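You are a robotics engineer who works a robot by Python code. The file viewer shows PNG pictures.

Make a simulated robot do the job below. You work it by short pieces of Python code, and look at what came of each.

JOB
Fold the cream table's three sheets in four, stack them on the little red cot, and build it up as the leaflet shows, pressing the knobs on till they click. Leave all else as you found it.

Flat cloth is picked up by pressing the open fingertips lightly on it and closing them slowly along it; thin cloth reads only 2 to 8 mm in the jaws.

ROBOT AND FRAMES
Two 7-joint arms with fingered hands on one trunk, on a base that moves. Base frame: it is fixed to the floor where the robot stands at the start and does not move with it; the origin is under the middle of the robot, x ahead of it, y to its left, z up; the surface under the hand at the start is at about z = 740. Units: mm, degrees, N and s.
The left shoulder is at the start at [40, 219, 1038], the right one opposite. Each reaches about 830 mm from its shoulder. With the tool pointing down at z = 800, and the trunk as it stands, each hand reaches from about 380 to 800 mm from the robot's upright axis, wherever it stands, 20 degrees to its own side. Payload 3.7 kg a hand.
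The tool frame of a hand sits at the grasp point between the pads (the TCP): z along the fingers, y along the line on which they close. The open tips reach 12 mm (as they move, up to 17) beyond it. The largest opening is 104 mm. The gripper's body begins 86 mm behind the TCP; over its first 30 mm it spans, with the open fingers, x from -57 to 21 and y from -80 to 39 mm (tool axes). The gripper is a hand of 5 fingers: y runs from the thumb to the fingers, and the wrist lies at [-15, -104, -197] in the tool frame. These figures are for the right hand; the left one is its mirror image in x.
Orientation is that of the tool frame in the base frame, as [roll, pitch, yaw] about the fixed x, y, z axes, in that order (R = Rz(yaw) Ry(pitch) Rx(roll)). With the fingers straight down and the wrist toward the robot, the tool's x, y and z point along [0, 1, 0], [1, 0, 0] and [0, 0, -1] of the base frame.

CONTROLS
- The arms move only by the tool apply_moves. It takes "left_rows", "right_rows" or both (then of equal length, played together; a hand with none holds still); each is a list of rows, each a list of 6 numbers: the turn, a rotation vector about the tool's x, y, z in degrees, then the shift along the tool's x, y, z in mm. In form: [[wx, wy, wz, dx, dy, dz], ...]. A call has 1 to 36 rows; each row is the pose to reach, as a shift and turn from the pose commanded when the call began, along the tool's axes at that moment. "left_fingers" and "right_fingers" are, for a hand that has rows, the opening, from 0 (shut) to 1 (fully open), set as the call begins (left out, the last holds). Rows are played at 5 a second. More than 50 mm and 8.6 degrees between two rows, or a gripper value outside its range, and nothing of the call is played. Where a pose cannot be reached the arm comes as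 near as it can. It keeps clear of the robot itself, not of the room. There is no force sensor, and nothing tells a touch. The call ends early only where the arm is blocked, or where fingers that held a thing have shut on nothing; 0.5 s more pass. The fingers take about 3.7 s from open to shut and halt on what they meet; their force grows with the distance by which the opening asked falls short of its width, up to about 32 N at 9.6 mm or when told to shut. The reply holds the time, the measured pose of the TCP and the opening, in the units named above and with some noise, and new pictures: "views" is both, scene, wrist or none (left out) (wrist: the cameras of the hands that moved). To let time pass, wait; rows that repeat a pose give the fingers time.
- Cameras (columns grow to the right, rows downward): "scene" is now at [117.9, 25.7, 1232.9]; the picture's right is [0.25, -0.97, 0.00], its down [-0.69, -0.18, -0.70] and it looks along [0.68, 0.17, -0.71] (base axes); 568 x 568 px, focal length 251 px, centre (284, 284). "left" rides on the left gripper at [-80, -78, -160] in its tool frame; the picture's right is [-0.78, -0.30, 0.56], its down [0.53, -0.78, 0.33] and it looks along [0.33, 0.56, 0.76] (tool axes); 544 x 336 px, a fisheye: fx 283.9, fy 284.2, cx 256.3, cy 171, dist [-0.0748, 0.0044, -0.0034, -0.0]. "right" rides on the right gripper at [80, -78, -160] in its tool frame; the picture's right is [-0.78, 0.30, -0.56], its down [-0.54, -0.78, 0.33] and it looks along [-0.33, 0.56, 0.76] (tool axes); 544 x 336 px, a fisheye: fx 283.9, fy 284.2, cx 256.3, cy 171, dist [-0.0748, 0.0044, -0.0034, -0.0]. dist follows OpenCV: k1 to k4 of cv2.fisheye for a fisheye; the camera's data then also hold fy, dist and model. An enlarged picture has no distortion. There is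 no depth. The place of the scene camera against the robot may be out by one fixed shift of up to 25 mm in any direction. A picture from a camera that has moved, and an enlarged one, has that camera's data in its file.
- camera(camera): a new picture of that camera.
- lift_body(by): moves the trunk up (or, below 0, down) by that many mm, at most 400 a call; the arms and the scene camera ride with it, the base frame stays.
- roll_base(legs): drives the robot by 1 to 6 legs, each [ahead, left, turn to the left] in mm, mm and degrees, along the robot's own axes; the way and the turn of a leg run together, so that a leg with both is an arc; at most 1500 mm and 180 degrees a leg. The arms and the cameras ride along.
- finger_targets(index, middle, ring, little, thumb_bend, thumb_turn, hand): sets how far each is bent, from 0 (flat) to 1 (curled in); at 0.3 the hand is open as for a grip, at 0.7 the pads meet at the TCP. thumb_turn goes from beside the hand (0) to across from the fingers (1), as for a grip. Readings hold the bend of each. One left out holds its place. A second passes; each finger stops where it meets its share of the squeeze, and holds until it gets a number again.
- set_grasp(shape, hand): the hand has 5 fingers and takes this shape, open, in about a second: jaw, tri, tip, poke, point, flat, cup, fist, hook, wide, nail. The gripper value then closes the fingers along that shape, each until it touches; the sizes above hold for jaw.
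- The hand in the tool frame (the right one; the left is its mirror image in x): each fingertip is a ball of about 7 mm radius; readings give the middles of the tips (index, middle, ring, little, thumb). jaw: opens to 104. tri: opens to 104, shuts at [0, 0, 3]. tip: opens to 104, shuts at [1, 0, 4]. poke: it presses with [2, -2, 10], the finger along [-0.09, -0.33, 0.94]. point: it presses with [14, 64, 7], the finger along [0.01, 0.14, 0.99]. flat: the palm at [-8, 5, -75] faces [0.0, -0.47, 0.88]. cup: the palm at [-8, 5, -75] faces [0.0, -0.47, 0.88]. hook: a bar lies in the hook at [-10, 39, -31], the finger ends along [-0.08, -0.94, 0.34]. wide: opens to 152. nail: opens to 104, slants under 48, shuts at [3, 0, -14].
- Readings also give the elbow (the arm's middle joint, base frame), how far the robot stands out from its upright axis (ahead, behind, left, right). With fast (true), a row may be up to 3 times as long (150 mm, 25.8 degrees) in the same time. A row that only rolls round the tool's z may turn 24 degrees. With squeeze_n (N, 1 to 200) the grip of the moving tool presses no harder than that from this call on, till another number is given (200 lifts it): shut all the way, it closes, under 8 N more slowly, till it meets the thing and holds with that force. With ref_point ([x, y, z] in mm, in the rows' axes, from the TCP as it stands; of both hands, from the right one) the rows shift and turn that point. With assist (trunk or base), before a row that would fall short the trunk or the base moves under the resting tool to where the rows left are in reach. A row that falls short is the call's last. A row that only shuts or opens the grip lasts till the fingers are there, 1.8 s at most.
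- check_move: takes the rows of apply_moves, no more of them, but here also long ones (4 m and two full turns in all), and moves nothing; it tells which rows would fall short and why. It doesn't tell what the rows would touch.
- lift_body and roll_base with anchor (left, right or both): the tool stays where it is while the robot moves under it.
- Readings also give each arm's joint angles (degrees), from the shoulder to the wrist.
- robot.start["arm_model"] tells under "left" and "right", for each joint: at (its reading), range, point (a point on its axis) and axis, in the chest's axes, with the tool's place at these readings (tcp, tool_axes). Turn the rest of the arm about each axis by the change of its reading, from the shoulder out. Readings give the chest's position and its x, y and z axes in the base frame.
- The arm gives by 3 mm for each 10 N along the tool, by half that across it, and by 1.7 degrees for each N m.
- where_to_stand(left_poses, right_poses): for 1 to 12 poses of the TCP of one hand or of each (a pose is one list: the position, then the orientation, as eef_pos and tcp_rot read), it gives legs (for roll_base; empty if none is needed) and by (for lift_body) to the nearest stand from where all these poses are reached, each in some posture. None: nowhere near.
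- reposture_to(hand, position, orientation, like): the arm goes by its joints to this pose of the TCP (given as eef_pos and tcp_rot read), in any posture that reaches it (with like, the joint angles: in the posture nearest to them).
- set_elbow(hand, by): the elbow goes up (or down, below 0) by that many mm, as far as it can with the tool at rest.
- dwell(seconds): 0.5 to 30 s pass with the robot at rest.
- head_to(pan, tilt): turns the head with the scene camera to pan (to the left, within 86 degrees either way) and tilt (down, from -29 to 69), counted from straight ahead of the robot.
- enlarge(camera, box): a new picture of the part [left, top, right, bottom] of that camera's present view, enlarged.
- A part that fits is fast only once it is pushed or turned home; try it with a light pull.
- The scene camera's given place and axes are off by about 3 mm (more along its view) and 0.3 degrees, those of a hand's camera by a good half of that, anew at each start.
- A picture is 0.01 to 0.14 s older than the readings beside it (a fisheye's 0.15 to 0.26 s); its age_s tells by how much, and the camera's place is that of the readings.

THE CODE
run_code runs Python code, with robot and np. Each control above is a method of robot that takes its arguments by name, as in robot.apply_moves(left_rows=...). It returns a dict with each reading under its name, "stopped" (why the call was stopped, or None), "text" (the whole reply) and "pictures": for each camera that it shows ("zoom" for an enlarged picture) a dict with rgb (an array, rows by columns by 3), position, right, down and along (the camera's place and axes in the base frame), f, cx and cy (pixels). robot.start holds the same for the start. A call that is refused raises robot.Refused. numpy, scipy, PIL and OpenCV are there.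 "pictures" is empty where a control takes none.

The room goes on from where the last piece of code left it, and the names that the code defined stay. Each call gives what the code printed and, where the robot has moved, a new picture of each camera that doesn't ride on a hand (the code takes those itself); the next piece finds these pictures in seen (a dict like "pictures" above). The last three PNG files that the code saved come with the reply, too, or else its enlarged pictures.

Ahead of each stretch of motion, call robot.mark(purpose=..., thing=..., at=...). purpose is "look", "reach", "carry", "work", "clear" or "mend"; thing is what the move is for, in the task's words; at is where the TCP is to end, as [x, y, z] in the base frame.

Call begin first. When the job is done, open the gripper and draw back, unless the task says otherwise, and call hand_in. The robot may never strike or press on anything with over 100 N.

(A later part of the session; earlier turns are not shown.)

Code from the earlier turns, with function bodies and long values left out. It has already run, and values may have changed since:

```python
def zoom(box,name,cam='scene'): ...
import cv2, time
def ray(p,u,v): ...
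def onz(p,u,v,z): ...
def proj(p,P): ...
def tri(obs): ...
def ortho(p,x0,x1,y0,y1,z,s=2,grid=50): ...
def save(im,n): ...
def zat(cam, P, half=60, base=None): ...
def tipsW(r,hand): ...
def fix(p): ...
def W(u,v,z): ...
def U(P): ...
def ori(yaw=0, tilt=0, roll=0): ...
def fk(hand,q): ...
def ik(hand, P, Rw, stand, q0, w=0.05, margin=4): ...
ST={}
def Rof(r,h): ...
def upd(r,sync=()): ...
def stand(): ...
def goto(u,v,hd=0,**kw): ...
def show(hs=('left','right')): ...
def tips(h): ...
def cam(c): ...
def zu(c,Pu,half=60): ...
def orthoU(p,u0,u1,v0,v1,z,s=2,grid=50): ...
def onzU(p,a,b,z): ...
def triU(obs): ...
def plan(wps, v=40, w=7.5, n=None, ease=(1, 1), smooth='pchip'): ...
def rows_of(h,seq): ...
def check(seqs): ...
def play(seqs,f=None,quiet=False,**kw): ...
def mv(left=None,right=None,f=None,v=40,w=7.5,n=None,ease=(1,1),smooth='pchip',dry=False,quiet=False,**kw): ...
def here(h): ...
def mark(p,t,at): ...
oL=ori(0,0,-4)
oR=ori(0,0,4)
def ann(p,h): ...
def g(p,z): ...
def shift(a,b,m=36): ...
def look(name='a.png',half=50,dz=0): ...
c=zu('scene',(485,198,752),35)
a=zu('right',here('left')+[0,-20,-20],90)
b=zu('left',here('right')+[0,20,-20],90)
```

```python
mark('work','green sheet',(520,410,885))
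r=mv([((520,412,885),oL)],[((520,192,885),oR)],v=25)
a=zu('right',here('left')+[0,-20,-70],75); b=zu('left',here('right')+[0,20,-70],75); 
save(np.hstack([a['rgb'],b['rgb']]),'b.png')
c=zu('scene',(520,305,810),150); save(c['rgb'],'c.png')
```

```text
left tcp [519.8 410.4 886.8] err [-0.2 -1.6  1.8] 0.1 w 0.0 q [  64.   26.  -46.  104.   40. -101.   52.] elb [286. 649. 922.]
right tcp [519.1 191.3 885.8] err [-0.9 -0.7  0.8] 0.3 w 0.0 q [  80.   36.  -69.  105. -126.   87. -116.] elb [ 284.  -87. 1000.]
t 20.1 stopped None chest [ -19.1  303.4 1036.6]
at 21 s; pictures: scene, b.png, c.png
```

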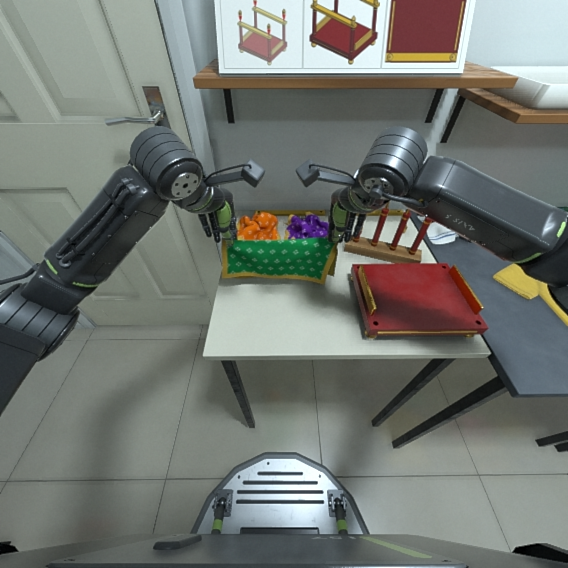

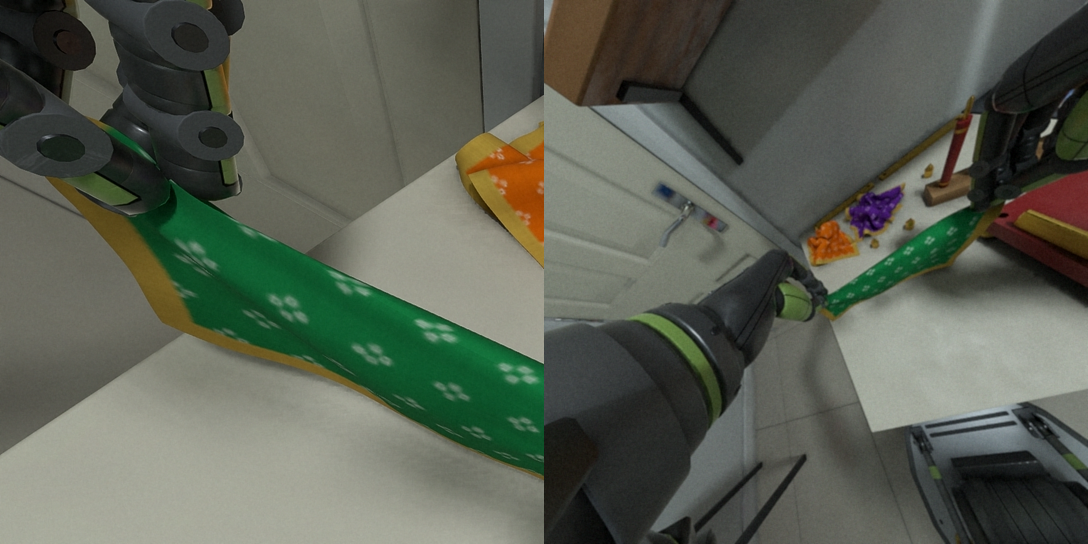

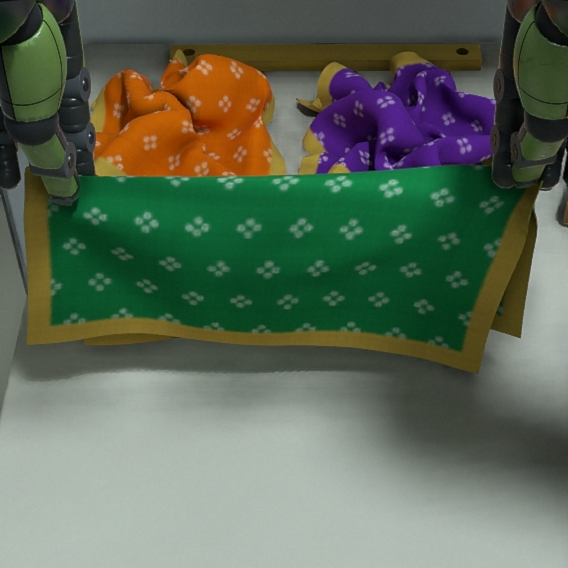

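```python
def onu(p,a,b,u):
    o,d=ray(p,a,b); o=U(o); d=U(d); return (o+d*(u-o[0])/d[0]).round(1)
for ab in [(27,344),(481,373),(521,338),(280,345)]: print(onu(c,*ab,518))
mark('work','green sheet',(392,411,760))
wl=[((500,412,872),oL),((445,412,815),oL),((405,412,772),oL),((388,411,759),oL)]
wr=[((500,192,873),oR),((445,192,816),oR),((405,192,773),oR),((388,193,761),oR)]
r=mv(wl,wr,v=20)
save(np.hstack([orthoU(p,330,600,150,460,743,s=2.2) for p in (zu('scene',(460,300,742),170),zu('right',(460,300,742),170))]),'c.png')
look(half=60)
```

```text
[518.  449.3 766.5]
[518.  193.2 742.9]
[518.  174.6 772.1]
[518.  308.1 766.1]
left tcp [387.4 410.5 760.2] err [-0.6 -0.5  1.2] 0.2 w 0.0 q [ 41.  36. -54. 132.  25. -99.  67.] elb [200. 698. 844.]
right tcp [387.4 191.4 762. ] err [-0.6 -1.6  1. ] 0.2 w 0.0 q [  63.   45.  -79.  132. -146.   88.  -96.] elb [ 234. -126.  935.]
t 23.8 stopped None chest [ -20.1  303.6 1037.5]
at 24 s; pictures: scene, c.png, a.png
```

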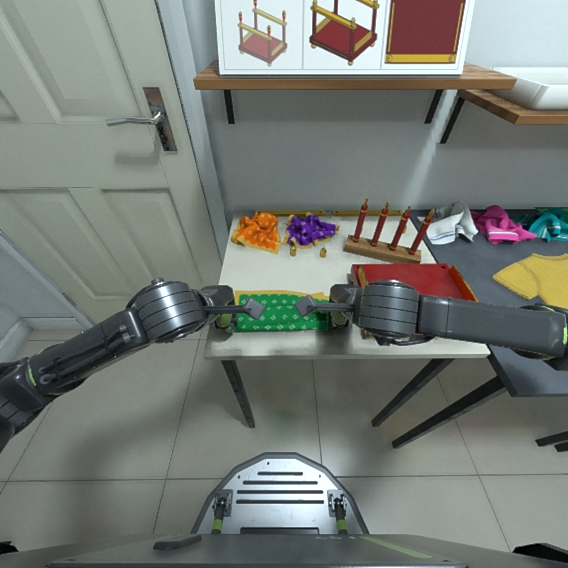

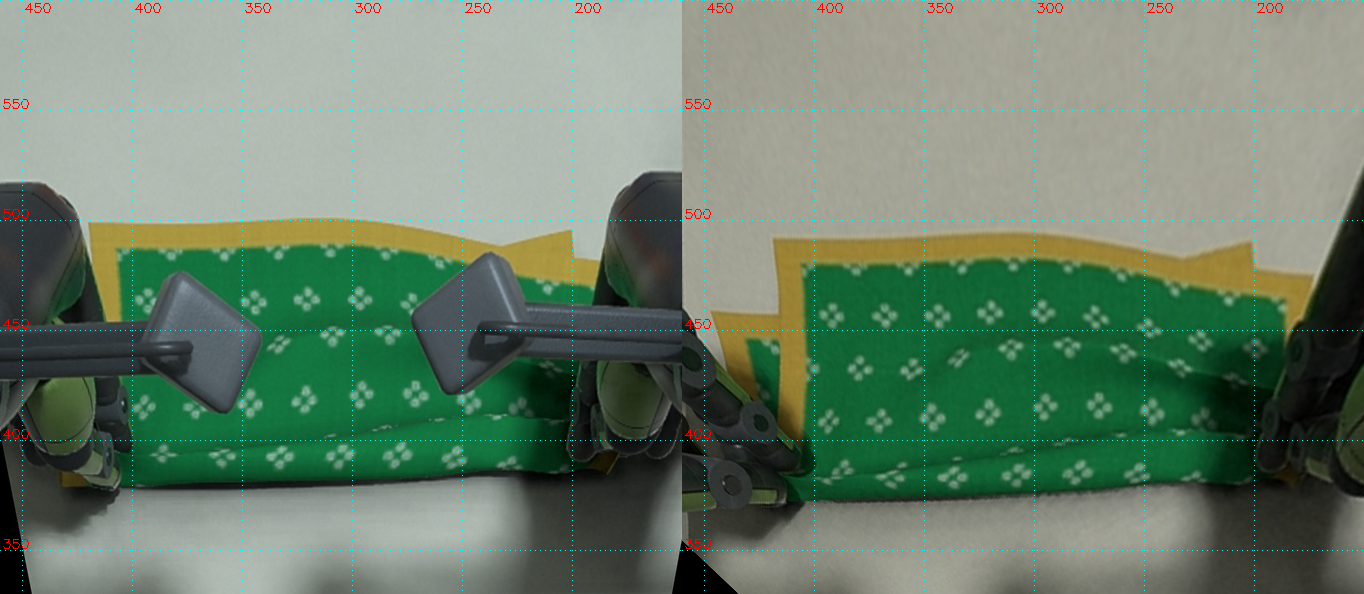

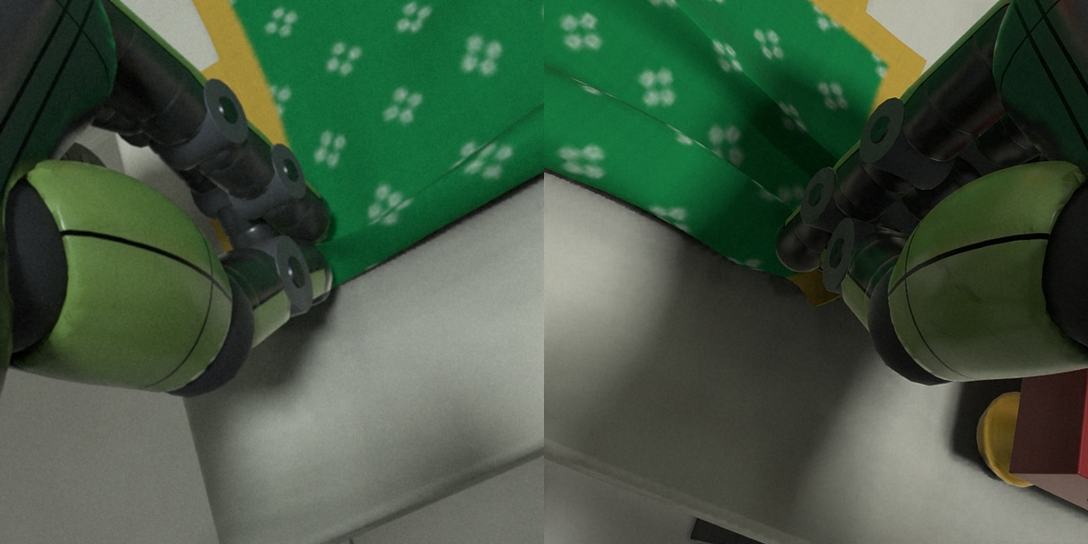

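```python
mark('clear','green sheet',(470,410,800))
r=mv([((388,411,759),oL)],[((388,193,761),oR)],n=1,f=24,quiet=True)
r=mv([((388,411,780),oL),((465,410,805),oL)],[((388,193,782),oR),((455,186,805),oR)],v=25)
save(np.hstack([orthoU(p,330,600,150,460,743,s=2.2) for p in (zu('scene',(460,300,742),170),zu('right',(460,300,742),170))]),'c.png')
look(half=80,dz=-50)
save(zu('scene',(440,305,745),150)['rgb'],'b.png')
```

```text
left tcp [464.7 409.1 806.5] err [-0.3 -0.9  1.5] 0.1 w 23.0 q [ 51.  31. -50. 117.  33. -97.  59.] elb [243. 675. 873.]
right tcp [454.4 184.4 806. ] err [-0.6 -1.6  1. ] 0.3 w 22.3 q [  71.   43.  -74.  120. -136.   85. -106.] elb [ 252. -118.  962.]
t 26.9 stopped None chest [ -19.9  303.3 1037.2]
at 27 s; pictures: scene, c.png, a.png, b.png
```

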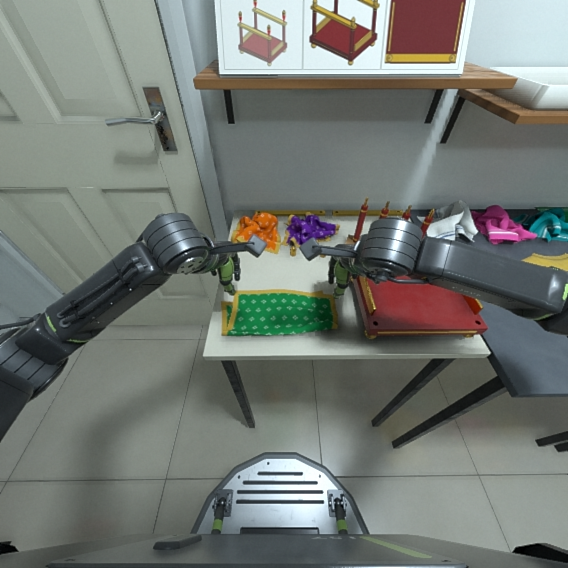

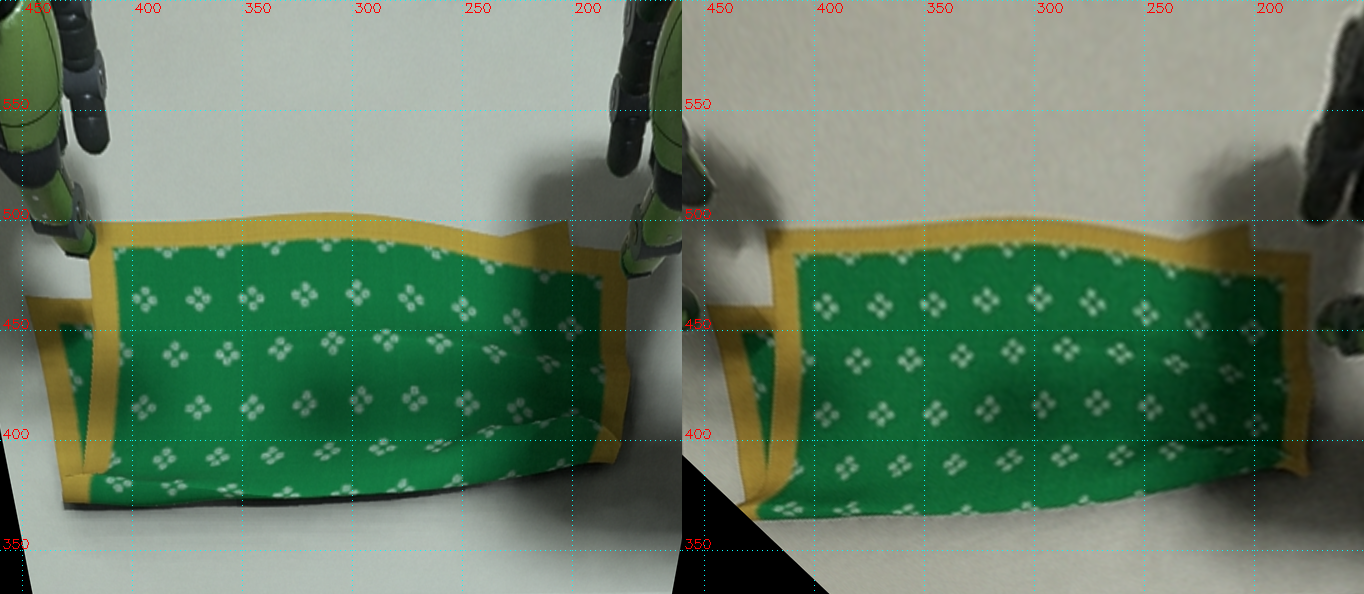

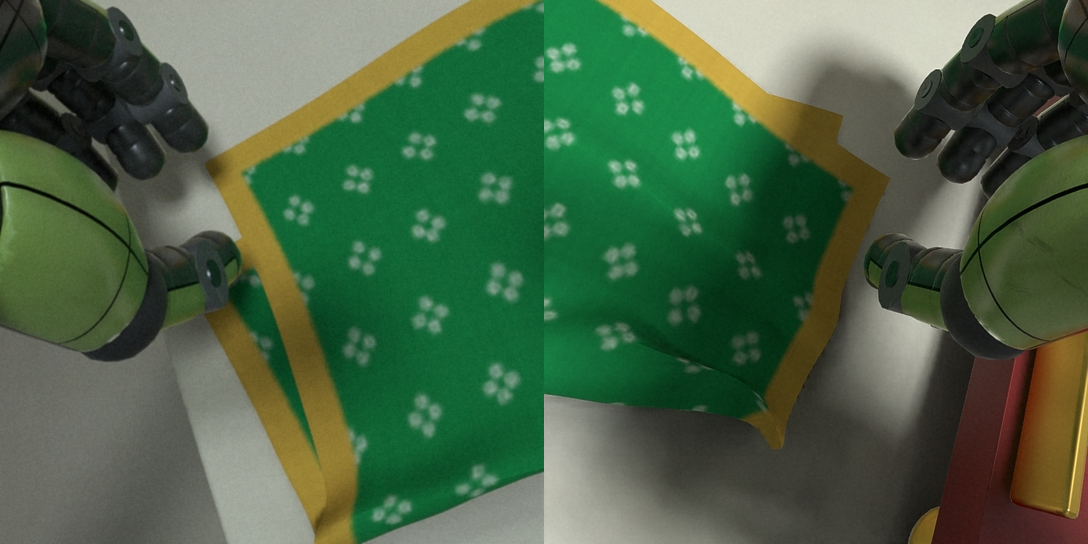

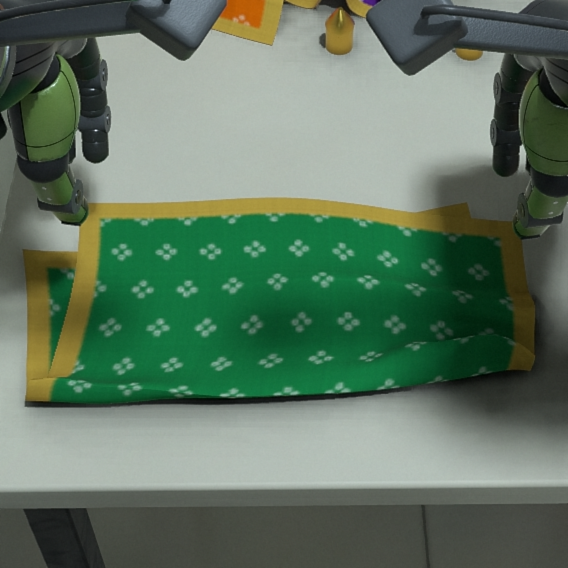

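```python
mark('mend','green sheet',(484,408,765))
for h in('left','right'):
    r=upd(robot.set_grasp(shape='tip',hand=h)); print(r[h+'_fingertips'],r[h+'_bend'])
r=mv([((484,409,764),oL)],[((471,188,765),oR)],v=8,f=27)
for h in('left','right'): print(ST[h+'_fingertips'],ST[h+'_bend']); print(tips(h).round(1))
look(half=50)
a=zu('right',here('left')+[0,0,15],60)
save(a['rgb'],'b.png')
```

```text
[[-1.9, 56.9, 3.6], [9.2, -3.1, -44.9], [24.7, -7.6, -53.4], [37.1, -9.0, -57.6], [0.3, -59.3, 2.0]] [0.31, 0.91, 0.94, 0.93, 0.34, 0.98]
[[0.2, 59.6, 1.8], [-8.6, -4.0, -43.3], [-25.7, -8.7, -50.8], [-37.3, -8.9, -58.9], [0.4, -58.1, 2.2]] [0.3, 0.91, 0.93, 0.94, 0.35, 0.98]
left tcp [483.2 408.3 765.5] err [-0.8 -0.7  1.5] 0.1 w 27.6 q [ 48.  31. -52. 112.  29. -90.  57.] elb [235. 671. 859.]
right tcp [470.  186.1 765.9] err [-1.  -1.9  0.9] 0.3 w 23.7 q [  67.   42.  -77.  115. -140.   79. -106.] elb [ 251. -112.  945.]
t 30.9 stopped None chest [ -19.8  303.3 1037.2]
[[-0.9, 20.8, 3.7], [9.2, -4.1, -47.3], [24.8, -6.6, -54.6], [37.3, -7.6, -61.7], [0.2, -20.5, 3.0]] [0.59, 0.93, 0.95, 0.96, 0.59, 1.0]
[[504.  407.1 761.9]
 [479.  420.7 812. ]
 [476.5 436.8 818.2]
 [475.5 449.8 824.4]
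 [462.7 408.3 762.5]]
[[-0.6, 20.0, 3.7], [-8.8, -3.6, -47.1], [-25.6, -6.8, -55.9], [-37.3, -7.7, -62.6], [-0.7, -21.8, 2.7]] [0.59, 0.93, 0.95, 0.96, 0.6, 1.0]
[[490.  185.8 762.1]
 [466.5 174.1 812.3]
 [463.4 156.7 819.9]
 [462.6 144.6 825.8]
 [448.2 185.5 763.2]]
at 31 s; pictures: scene, a.png, b.png
```

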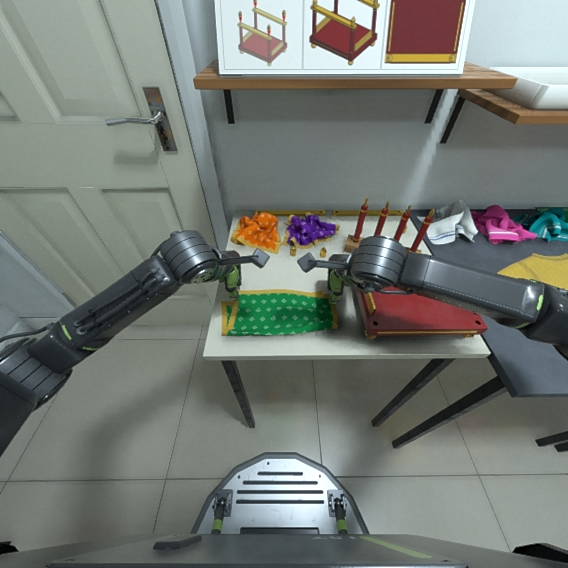

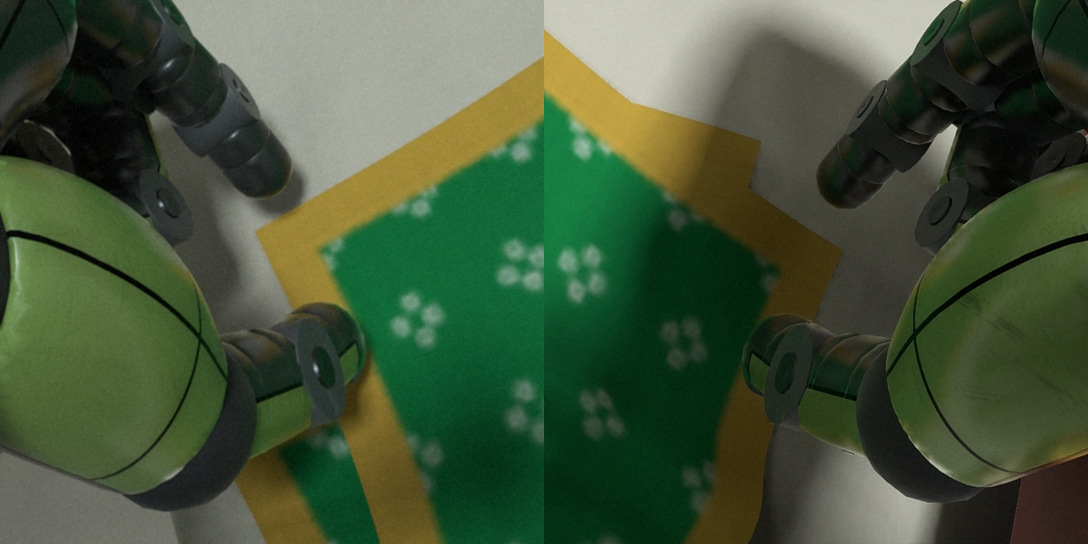

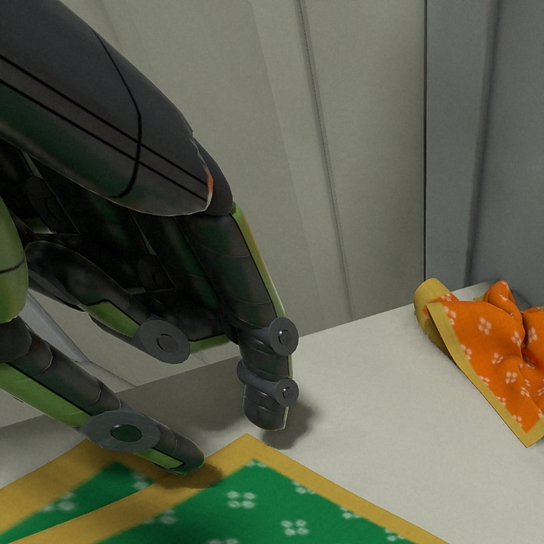

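```python
mark('mend','green sheet',(484,408,750))
r=mv([((483,409,748.3),oL)],[((471,188,750.8),oR)],v=10)
for h in('left','right'): print(tips(h)[[0,4]].round(1),ST[h+'_bend'])
r=mv([((483,409,748.3),oL)],[((471,188,750.8),oR)],n=1,f=0,squeeze_n=7)
for h in('left','right'): print(ST[h+'_fingertips'],ST[h+'_bend']); print(tips(h)[[0,4]].round(1))
look(half=40)
def side(h,half=45,d=(0,0,10)):
    o='left' if h=='right' else 'right'
    return zu(o,here(h)+np.array(d),half)
save(np.hstack([side('left')['rgb'],side('right',30)['rgb']]),'b.png')
```

```text
left tcp [482.6 407.6 752.3] err [-0.4 -1.4  4. ] 0.2 w 28.3 q [ 47.  31. -54. 111.  28. -88.  58.] elb [231. 674. 857.]
right tcp [470.8 186.5 754. ] err [-0.2 -1.5  3.2] 0.1 w 24.2 q [  66.   42.  -78.  114. -142.   78. -106.] elb [ 249. -111.  939.]
t 32.2 stopped None chest [ -21.   303.4 1037.8]
[[503.4 406.5 748.7]
 [462.1 407.6 749.2]] [0.59, 0.93, 0.95, 0.96, 0.59, 1.0]
[[490.8 186.2 750.2]
 [449.  186.  751.3]] [0.59, 0.93, 0.95, 0.96, 0.6, 1.0]
left tcp [482.2 406.9 753.4] err [-0.8 -2.1  5.1] 0.4 w 0.0 q [ 47.  31. -54. 111.  28. -88.  58.] elb [231. 674. 857.]
right tcp [471.3 186.6 754.3] err [ 0.3 -1.4  3.5] 0.1 w 0.0 q [  66.   42.  -78.  114. -142.   78. -106.] elb [ 249. -111.  939.]
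t 37.3 stopped None chest [ -21.   303.3 1037.7]
[[-1.2, 2.9, 3.9], [8.5, -3.6, -56.8], [25.5, -4.4, -65.1], [37.4, -6.2, -69.8], [0.0, -7.5, 4.7]] [0.7, 1.0, 1.0, 1.0, 0.7, 1.0]
[[485.1 405.4 749.6]
 [474.7 406.5 748.7]]
[[2.3, 3.6, 3.5], [-8.3, -3.6, -58.8], [-25.7, -4.6, -66.4], [-36.9, -6.2, -71.1], [0.4, -9.9, 3.5]] [0.69, 1.0, 1.0, 1.0, 0.7, 1.0]
[[474.9 189.1 751. ]
 [461.4 187.2 750.8]]
at 38 s; pictures: scene, a.png, b.png
```

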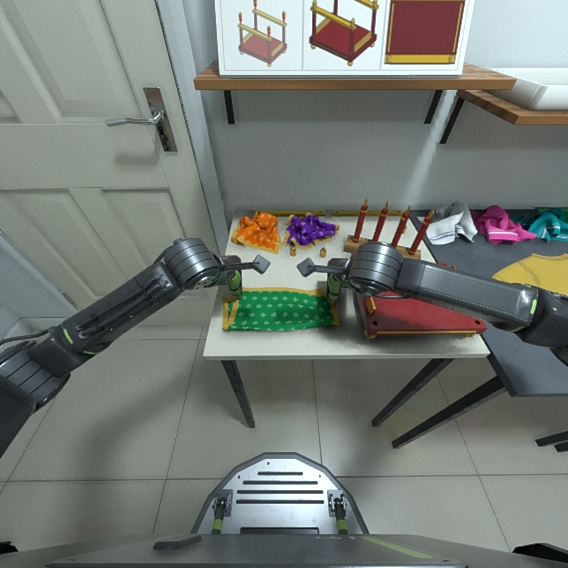

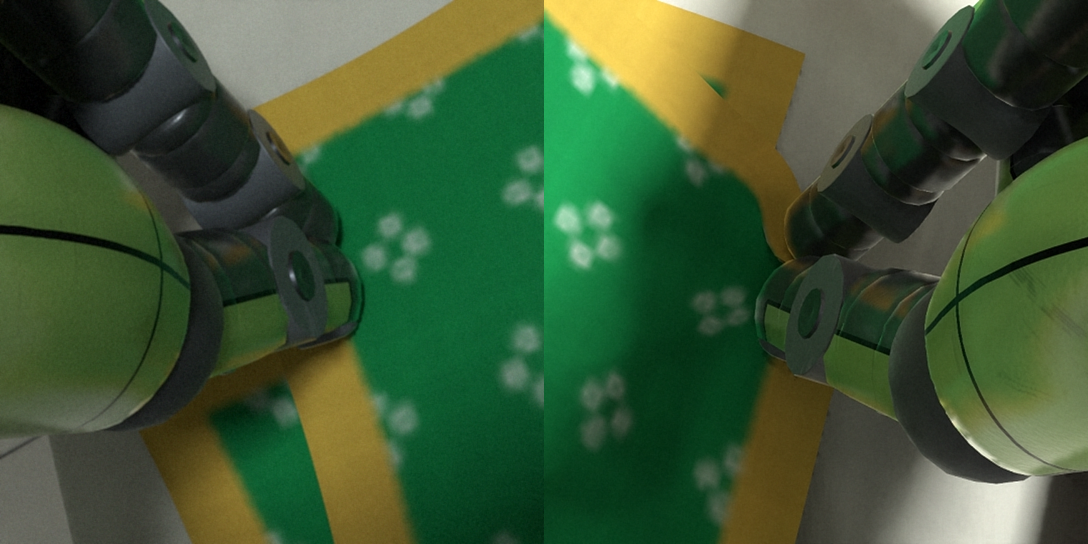

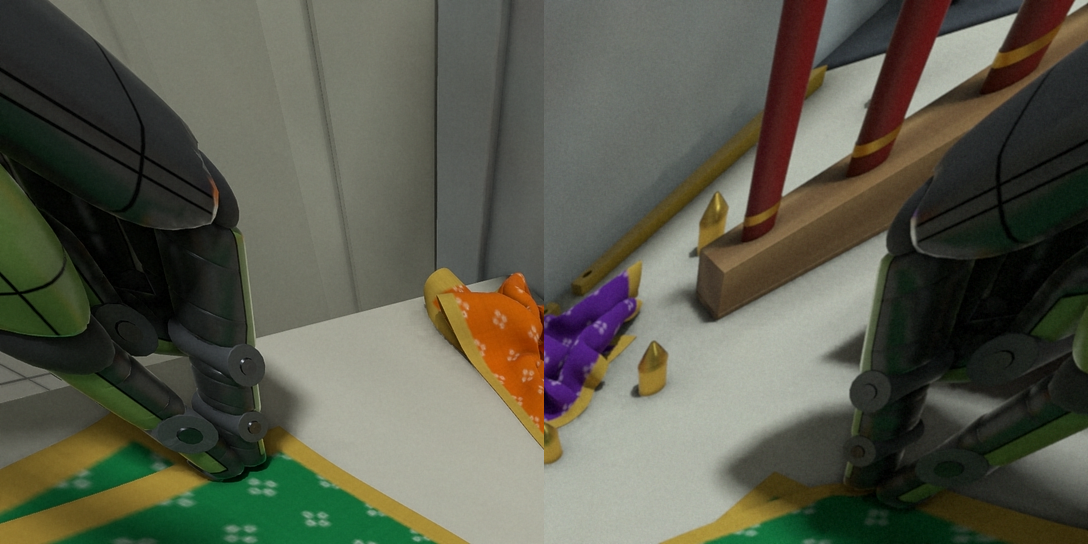

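```python
save(np.hstack([orthoU(p,330,600,150,460,743,s=2.2) for p in (zu('scene',(460,300,742),170),zu('right',(460,300,742),170))]),'c.png')
def zbox(c,Pu,px):
    base=cam(c); uv=proj(base,W(*Pu))[0]; H,Wd=base['rgb'].shape[:2]
    box=[max(0,uv[0]-px),max(0,uv[1]-px),min(Wd,uv[0]+px),min(H,uv[1]+px)]
    z=robot.enlarge(camera=c,box=[int(round(b)) for b in box])['pictures']['zoom']; return fix(z) if c=='scene' else z
def zpin(c,Pu,half):
    # cut a view aimed at the point out of the enlarged picture
    z=zu(c,Pu,half); return aim(z,Pu,half)
def aim(z,Pu,half,N=544):
    P=W(*Pu); a=P-z['position']; d=np.linalg.norm(a); a/=d
    r=np.cross(a,[0,0,1.]); r/=np.linalg.norm(r); dn=np.cross(a,r); f=N/2/(half/d)
    x,y=np.meshgrid((np.arange(N)-N/2)/f,(np.arange(N)-N/2)/f)
    D=a+x[...,None]*r+y[...,None]*dn
    uv=proj(z,z['position']+100*D.reshape(-1,3)).astype(np.float32)
    im=cv2.remap(np.ascontiguousarray(z['rgb']),uv[:,0].reshape(N,N),uv[:,1].reshape(N,N),cv2.INTER_CUBIC)
    return dict(rgb=im,position=z['position'],right=r,down=dn,along=a,f=f,cx=N/2,cy=N/2)
save(np.hstack([zpin('right',here('left'),35)['rgb'],zpin('left',here('right'),35)['rgb']]),'a.png')
save(np.hstack([zpin('scene',here('left'),45)['rgb'],zpin('scene',here('right'),45)['rgb']]),'b.png')
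```

```text
at 43 s; pictures: c.png, a.png, b.png
```

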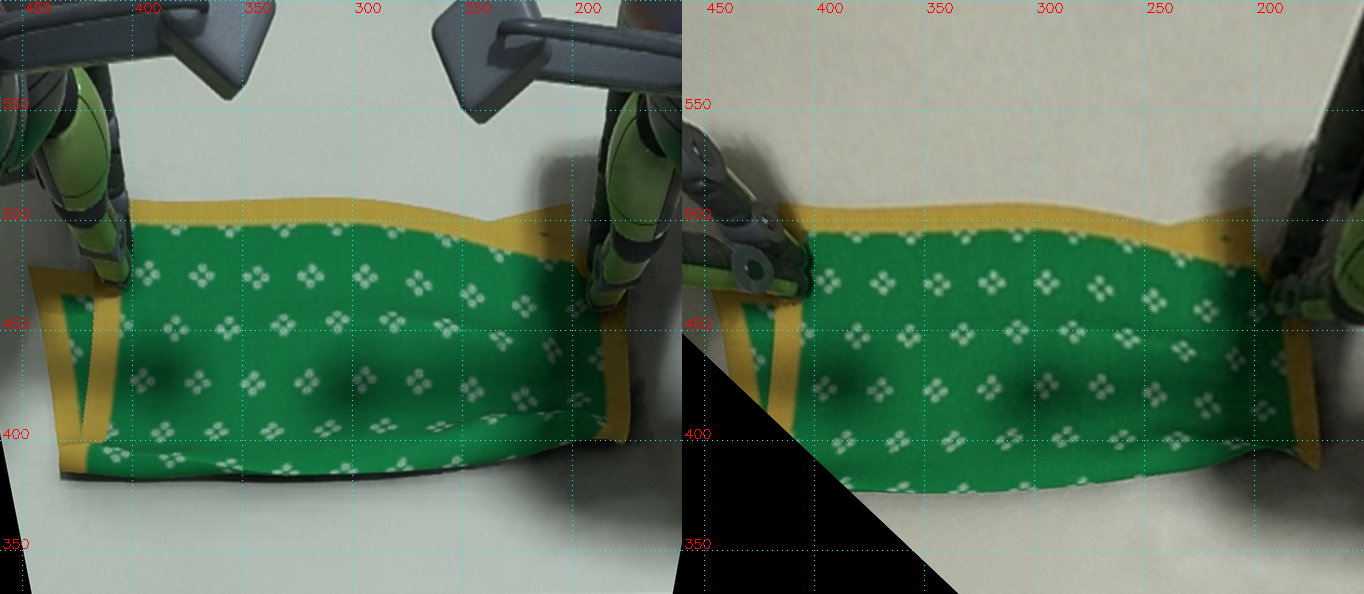

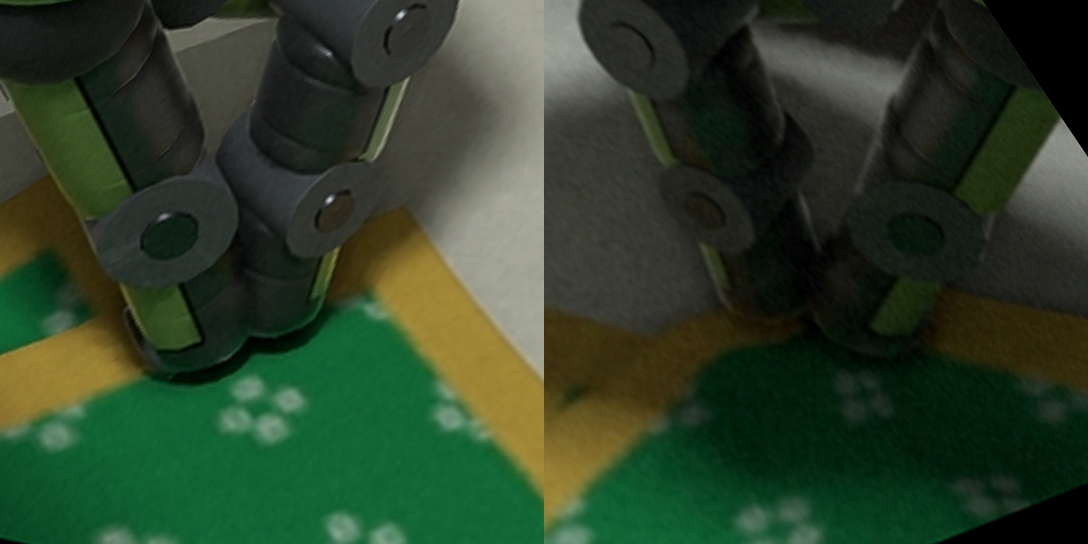

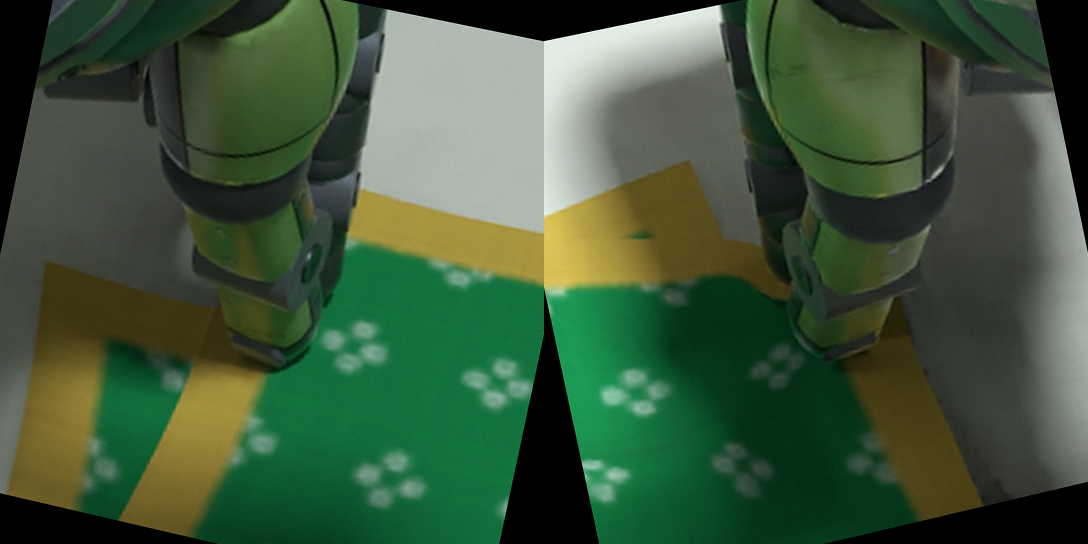

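```python
mark('mend','green sheet',(487,408,760))
r=mv([((483,409,760),oL)],[((471,188,768),oR)],v=10,quiet=True)
r=mv([((488,410,760),oL)],None,n=3,f=23)
save(np.hstack([zpin('right',here('left'),45)['rgb'],zpin('left',here('right'),45)['rgb']]),'a.png')
look('b.png',half=40)
save(np.hstack([orthoU(p,400,550,350,470,743,s=4,grid=10) for p in (zu('left',(480,410,742),80),zu('right',(480,410,742),80))]),'c.png')
print(tips('left')[[0,4]])
```

```text
left tcp [487.1 408.9 761.7] err [-0.9 -1.1  1.7] 0.1 w 24.2 q [ 48.  31. -53. 111.  29. -89.  58.] elb [235. 673. 861.]
t 45.1 stopped None chest [ -19.7  303.5 1037.6]
[[506.2361626  408.71600498 757.33700378]
 [467.23308041 408.83681828 759.06471434]]
at 45 s; pictures: scene, a.png, b.png, c.png
```

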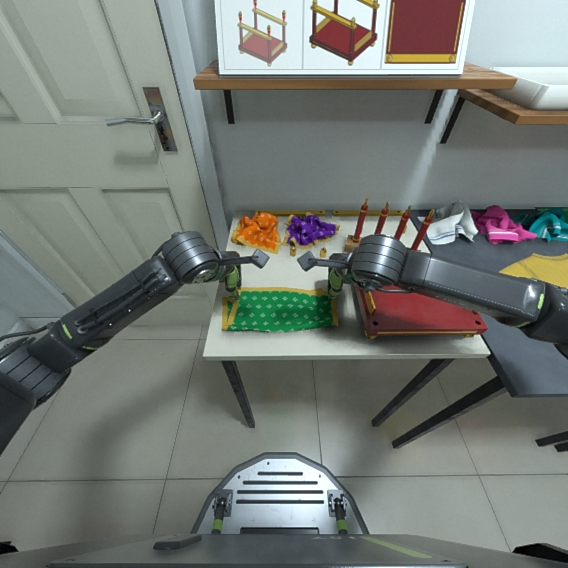

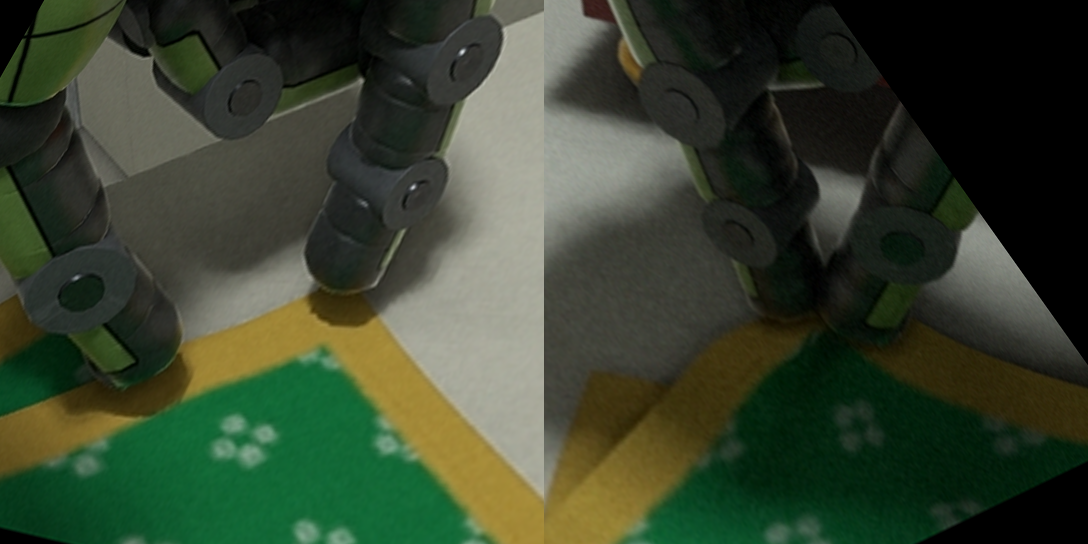

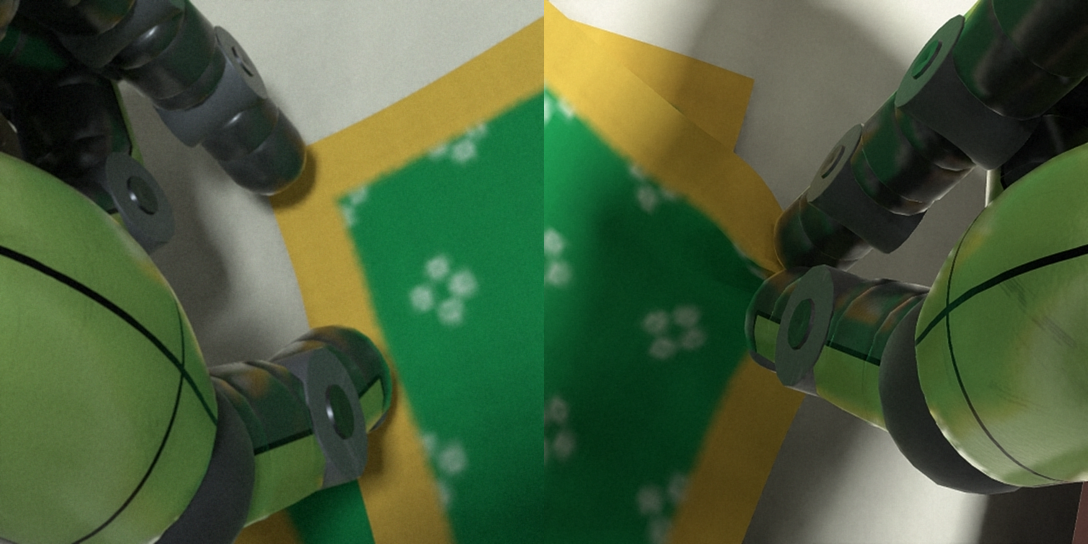

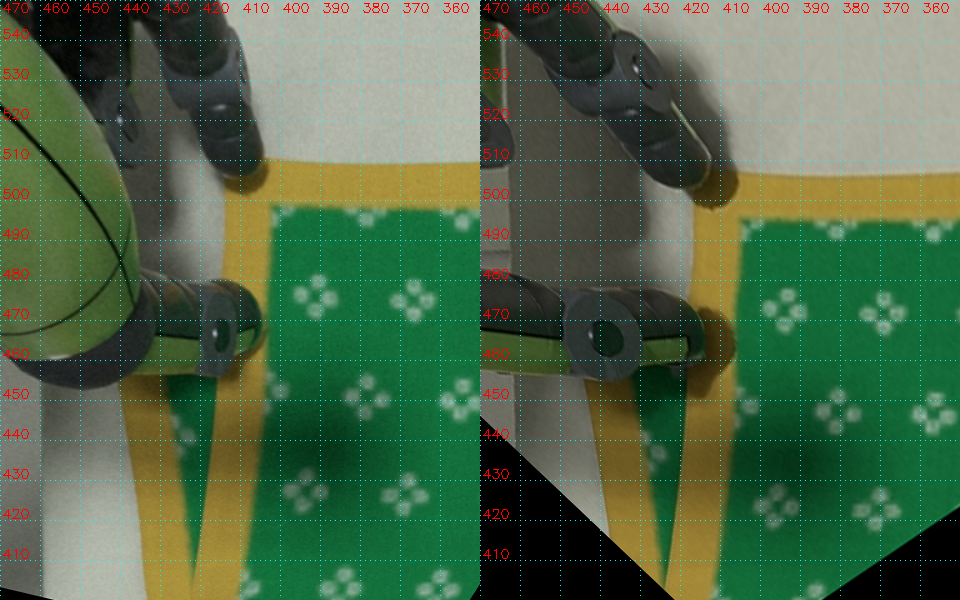

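```python
mark('mend','green sheet',(486,406,750))
r=mv([((487,407,746.8),oL)],None,v=10)
print(tips('left')[[0,4]].round(1))
r=mv([((487,407,746.8),oL)],None,n=1,f=0,squeeze_n=10)
print(tips('left')[[0,4]].round(1))
save(np.hstack([zpin('right',here('left'),45)['rgb'],zu('left',here('left'),40)['rgb']]),'a.png')
save(np.hstack([orthoU(p,330,600,150,460,743,s=2.2) for p in (zu('scene',(460,300,742),170),zu('right',(460,300,742),170))]),'c.png')
```

```text
left tcp [487.2 406.1 753. ] err [ 0.2 -0.9  6.2] 0.2 w 21.6 q [ 47.  31. -53. 110.  28. -88.  58.] elb [233. 671. 857.]
t 46.4 stopped None chest [ -20.9  303.6 1037.7]
[[506.3 405.8 748.7]
 [467.6 407.5 749.1]]
left tcp [486.8 404.9 752.3] err [-0.2 -2.1  5.5] 0.4 w 0.0 q [ 47.  31. -54. 110.  28. -88.  58.] elb [233. 671. 856.]
t 48.5 stopped None chest [ -20.6  303.5 1037.6]
[[491.1 399.7 748.8]
 [483.  404.7 749.3]]
at 49 s; pictures: scene, a.png, c.png
```

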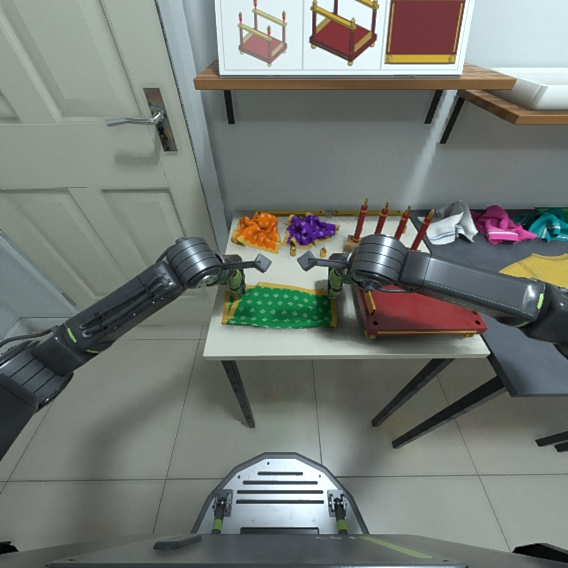

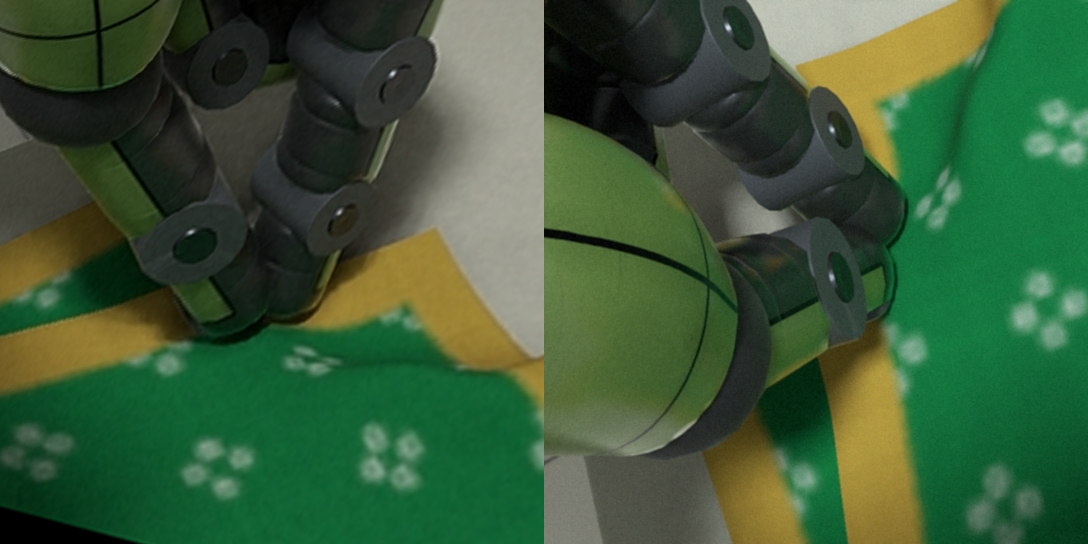

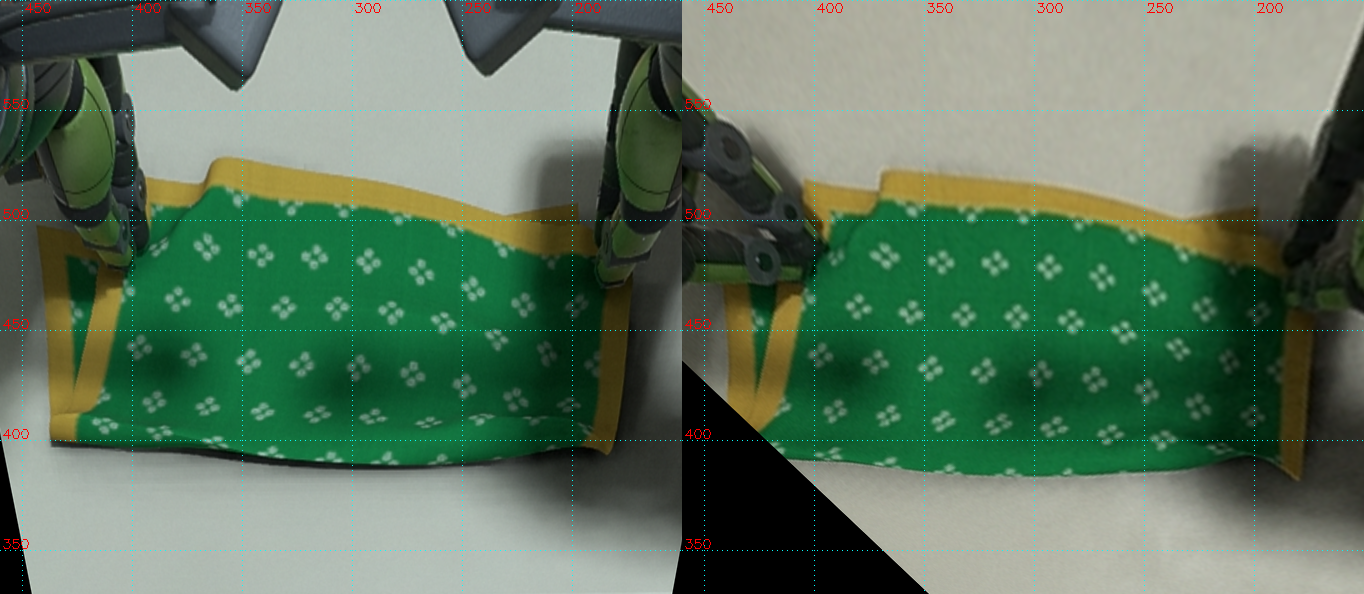

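```python
mark('mend','green sheet',(487,407,768))
r=mv([((487,407,768),oL)],None,v=10)
save(np.hstack([zpin('right',here('left'),45)['rgb'],zu('left',here('left'),40)['rgb']]),'a.png')
print(ST['left_fingertips'])
```

```text
left tcp [486.8 405.7 769.9] err [-0.2 -1.3  1.9] 0.1 w 0.0 q [ 49.  30. -52. 111.  29. -90.  57.] elb [239. 670. 862.]
t 50.2 stopped None chest [ -19.7  303.6 1037.8]
[[-2.0, 4.6, 5.1], [8.5, -2.2, -59.1], [25.4, -3.4, -66.1], [37.3, -5.6, -71.2], [2.3, -3.5, 2.6]]
at 51 s; pictures: scene, a.png
```

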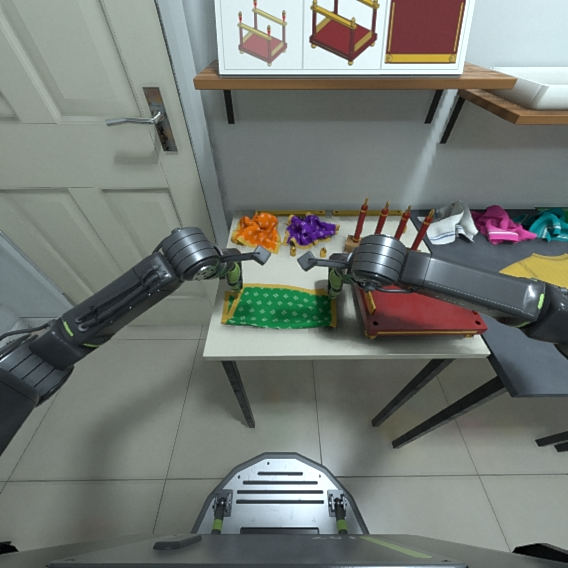

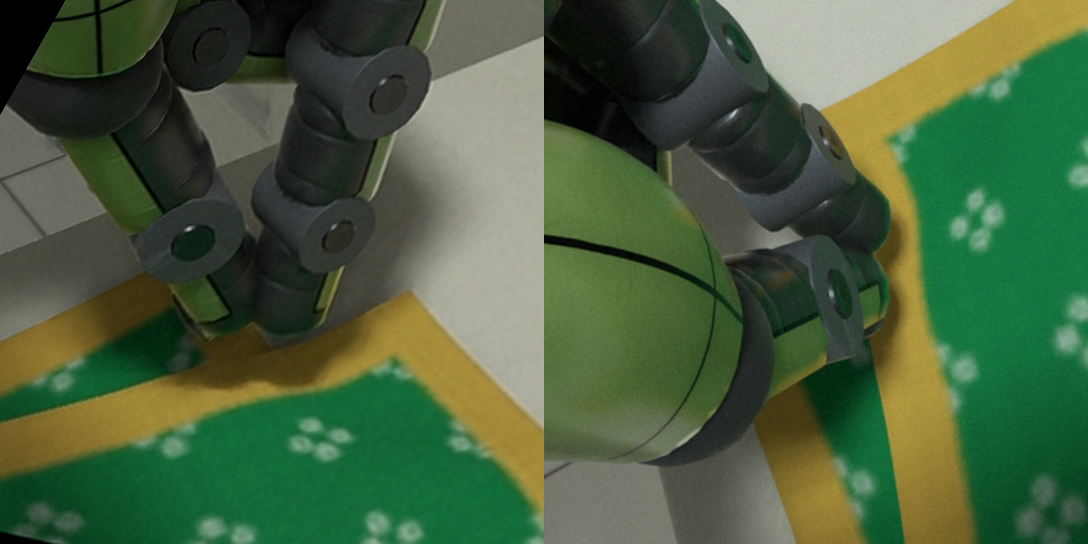

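```python
def top(u0=330,u1=600,v0=150,v1=460,z=743,s=2.2,cams=('scene','right'),name='c.png',grid=50):
    c=((u0+u1)/2,(v0+v1)/2,z); half=max(u1-u0,v1-v0)/2*1.1
    ps=[zu(k,c,half) for k in cams]
    save(np.hstack([orthoU(p,u0,u1,v0,v1,z,s=s,grid=grid) for p in ps]),name); return ps
top(350,560,150,470,s=3,cams=('scene',),grid=20)
top(350,560,150,470,s=3,cams=('left',),grid=20,name='a.png')
top(350,560,150,470,s=3,cams=('right',),grid=20,name='b.png')
```

```text
at 52 s; pictures: c.png, a.png, b.png
```

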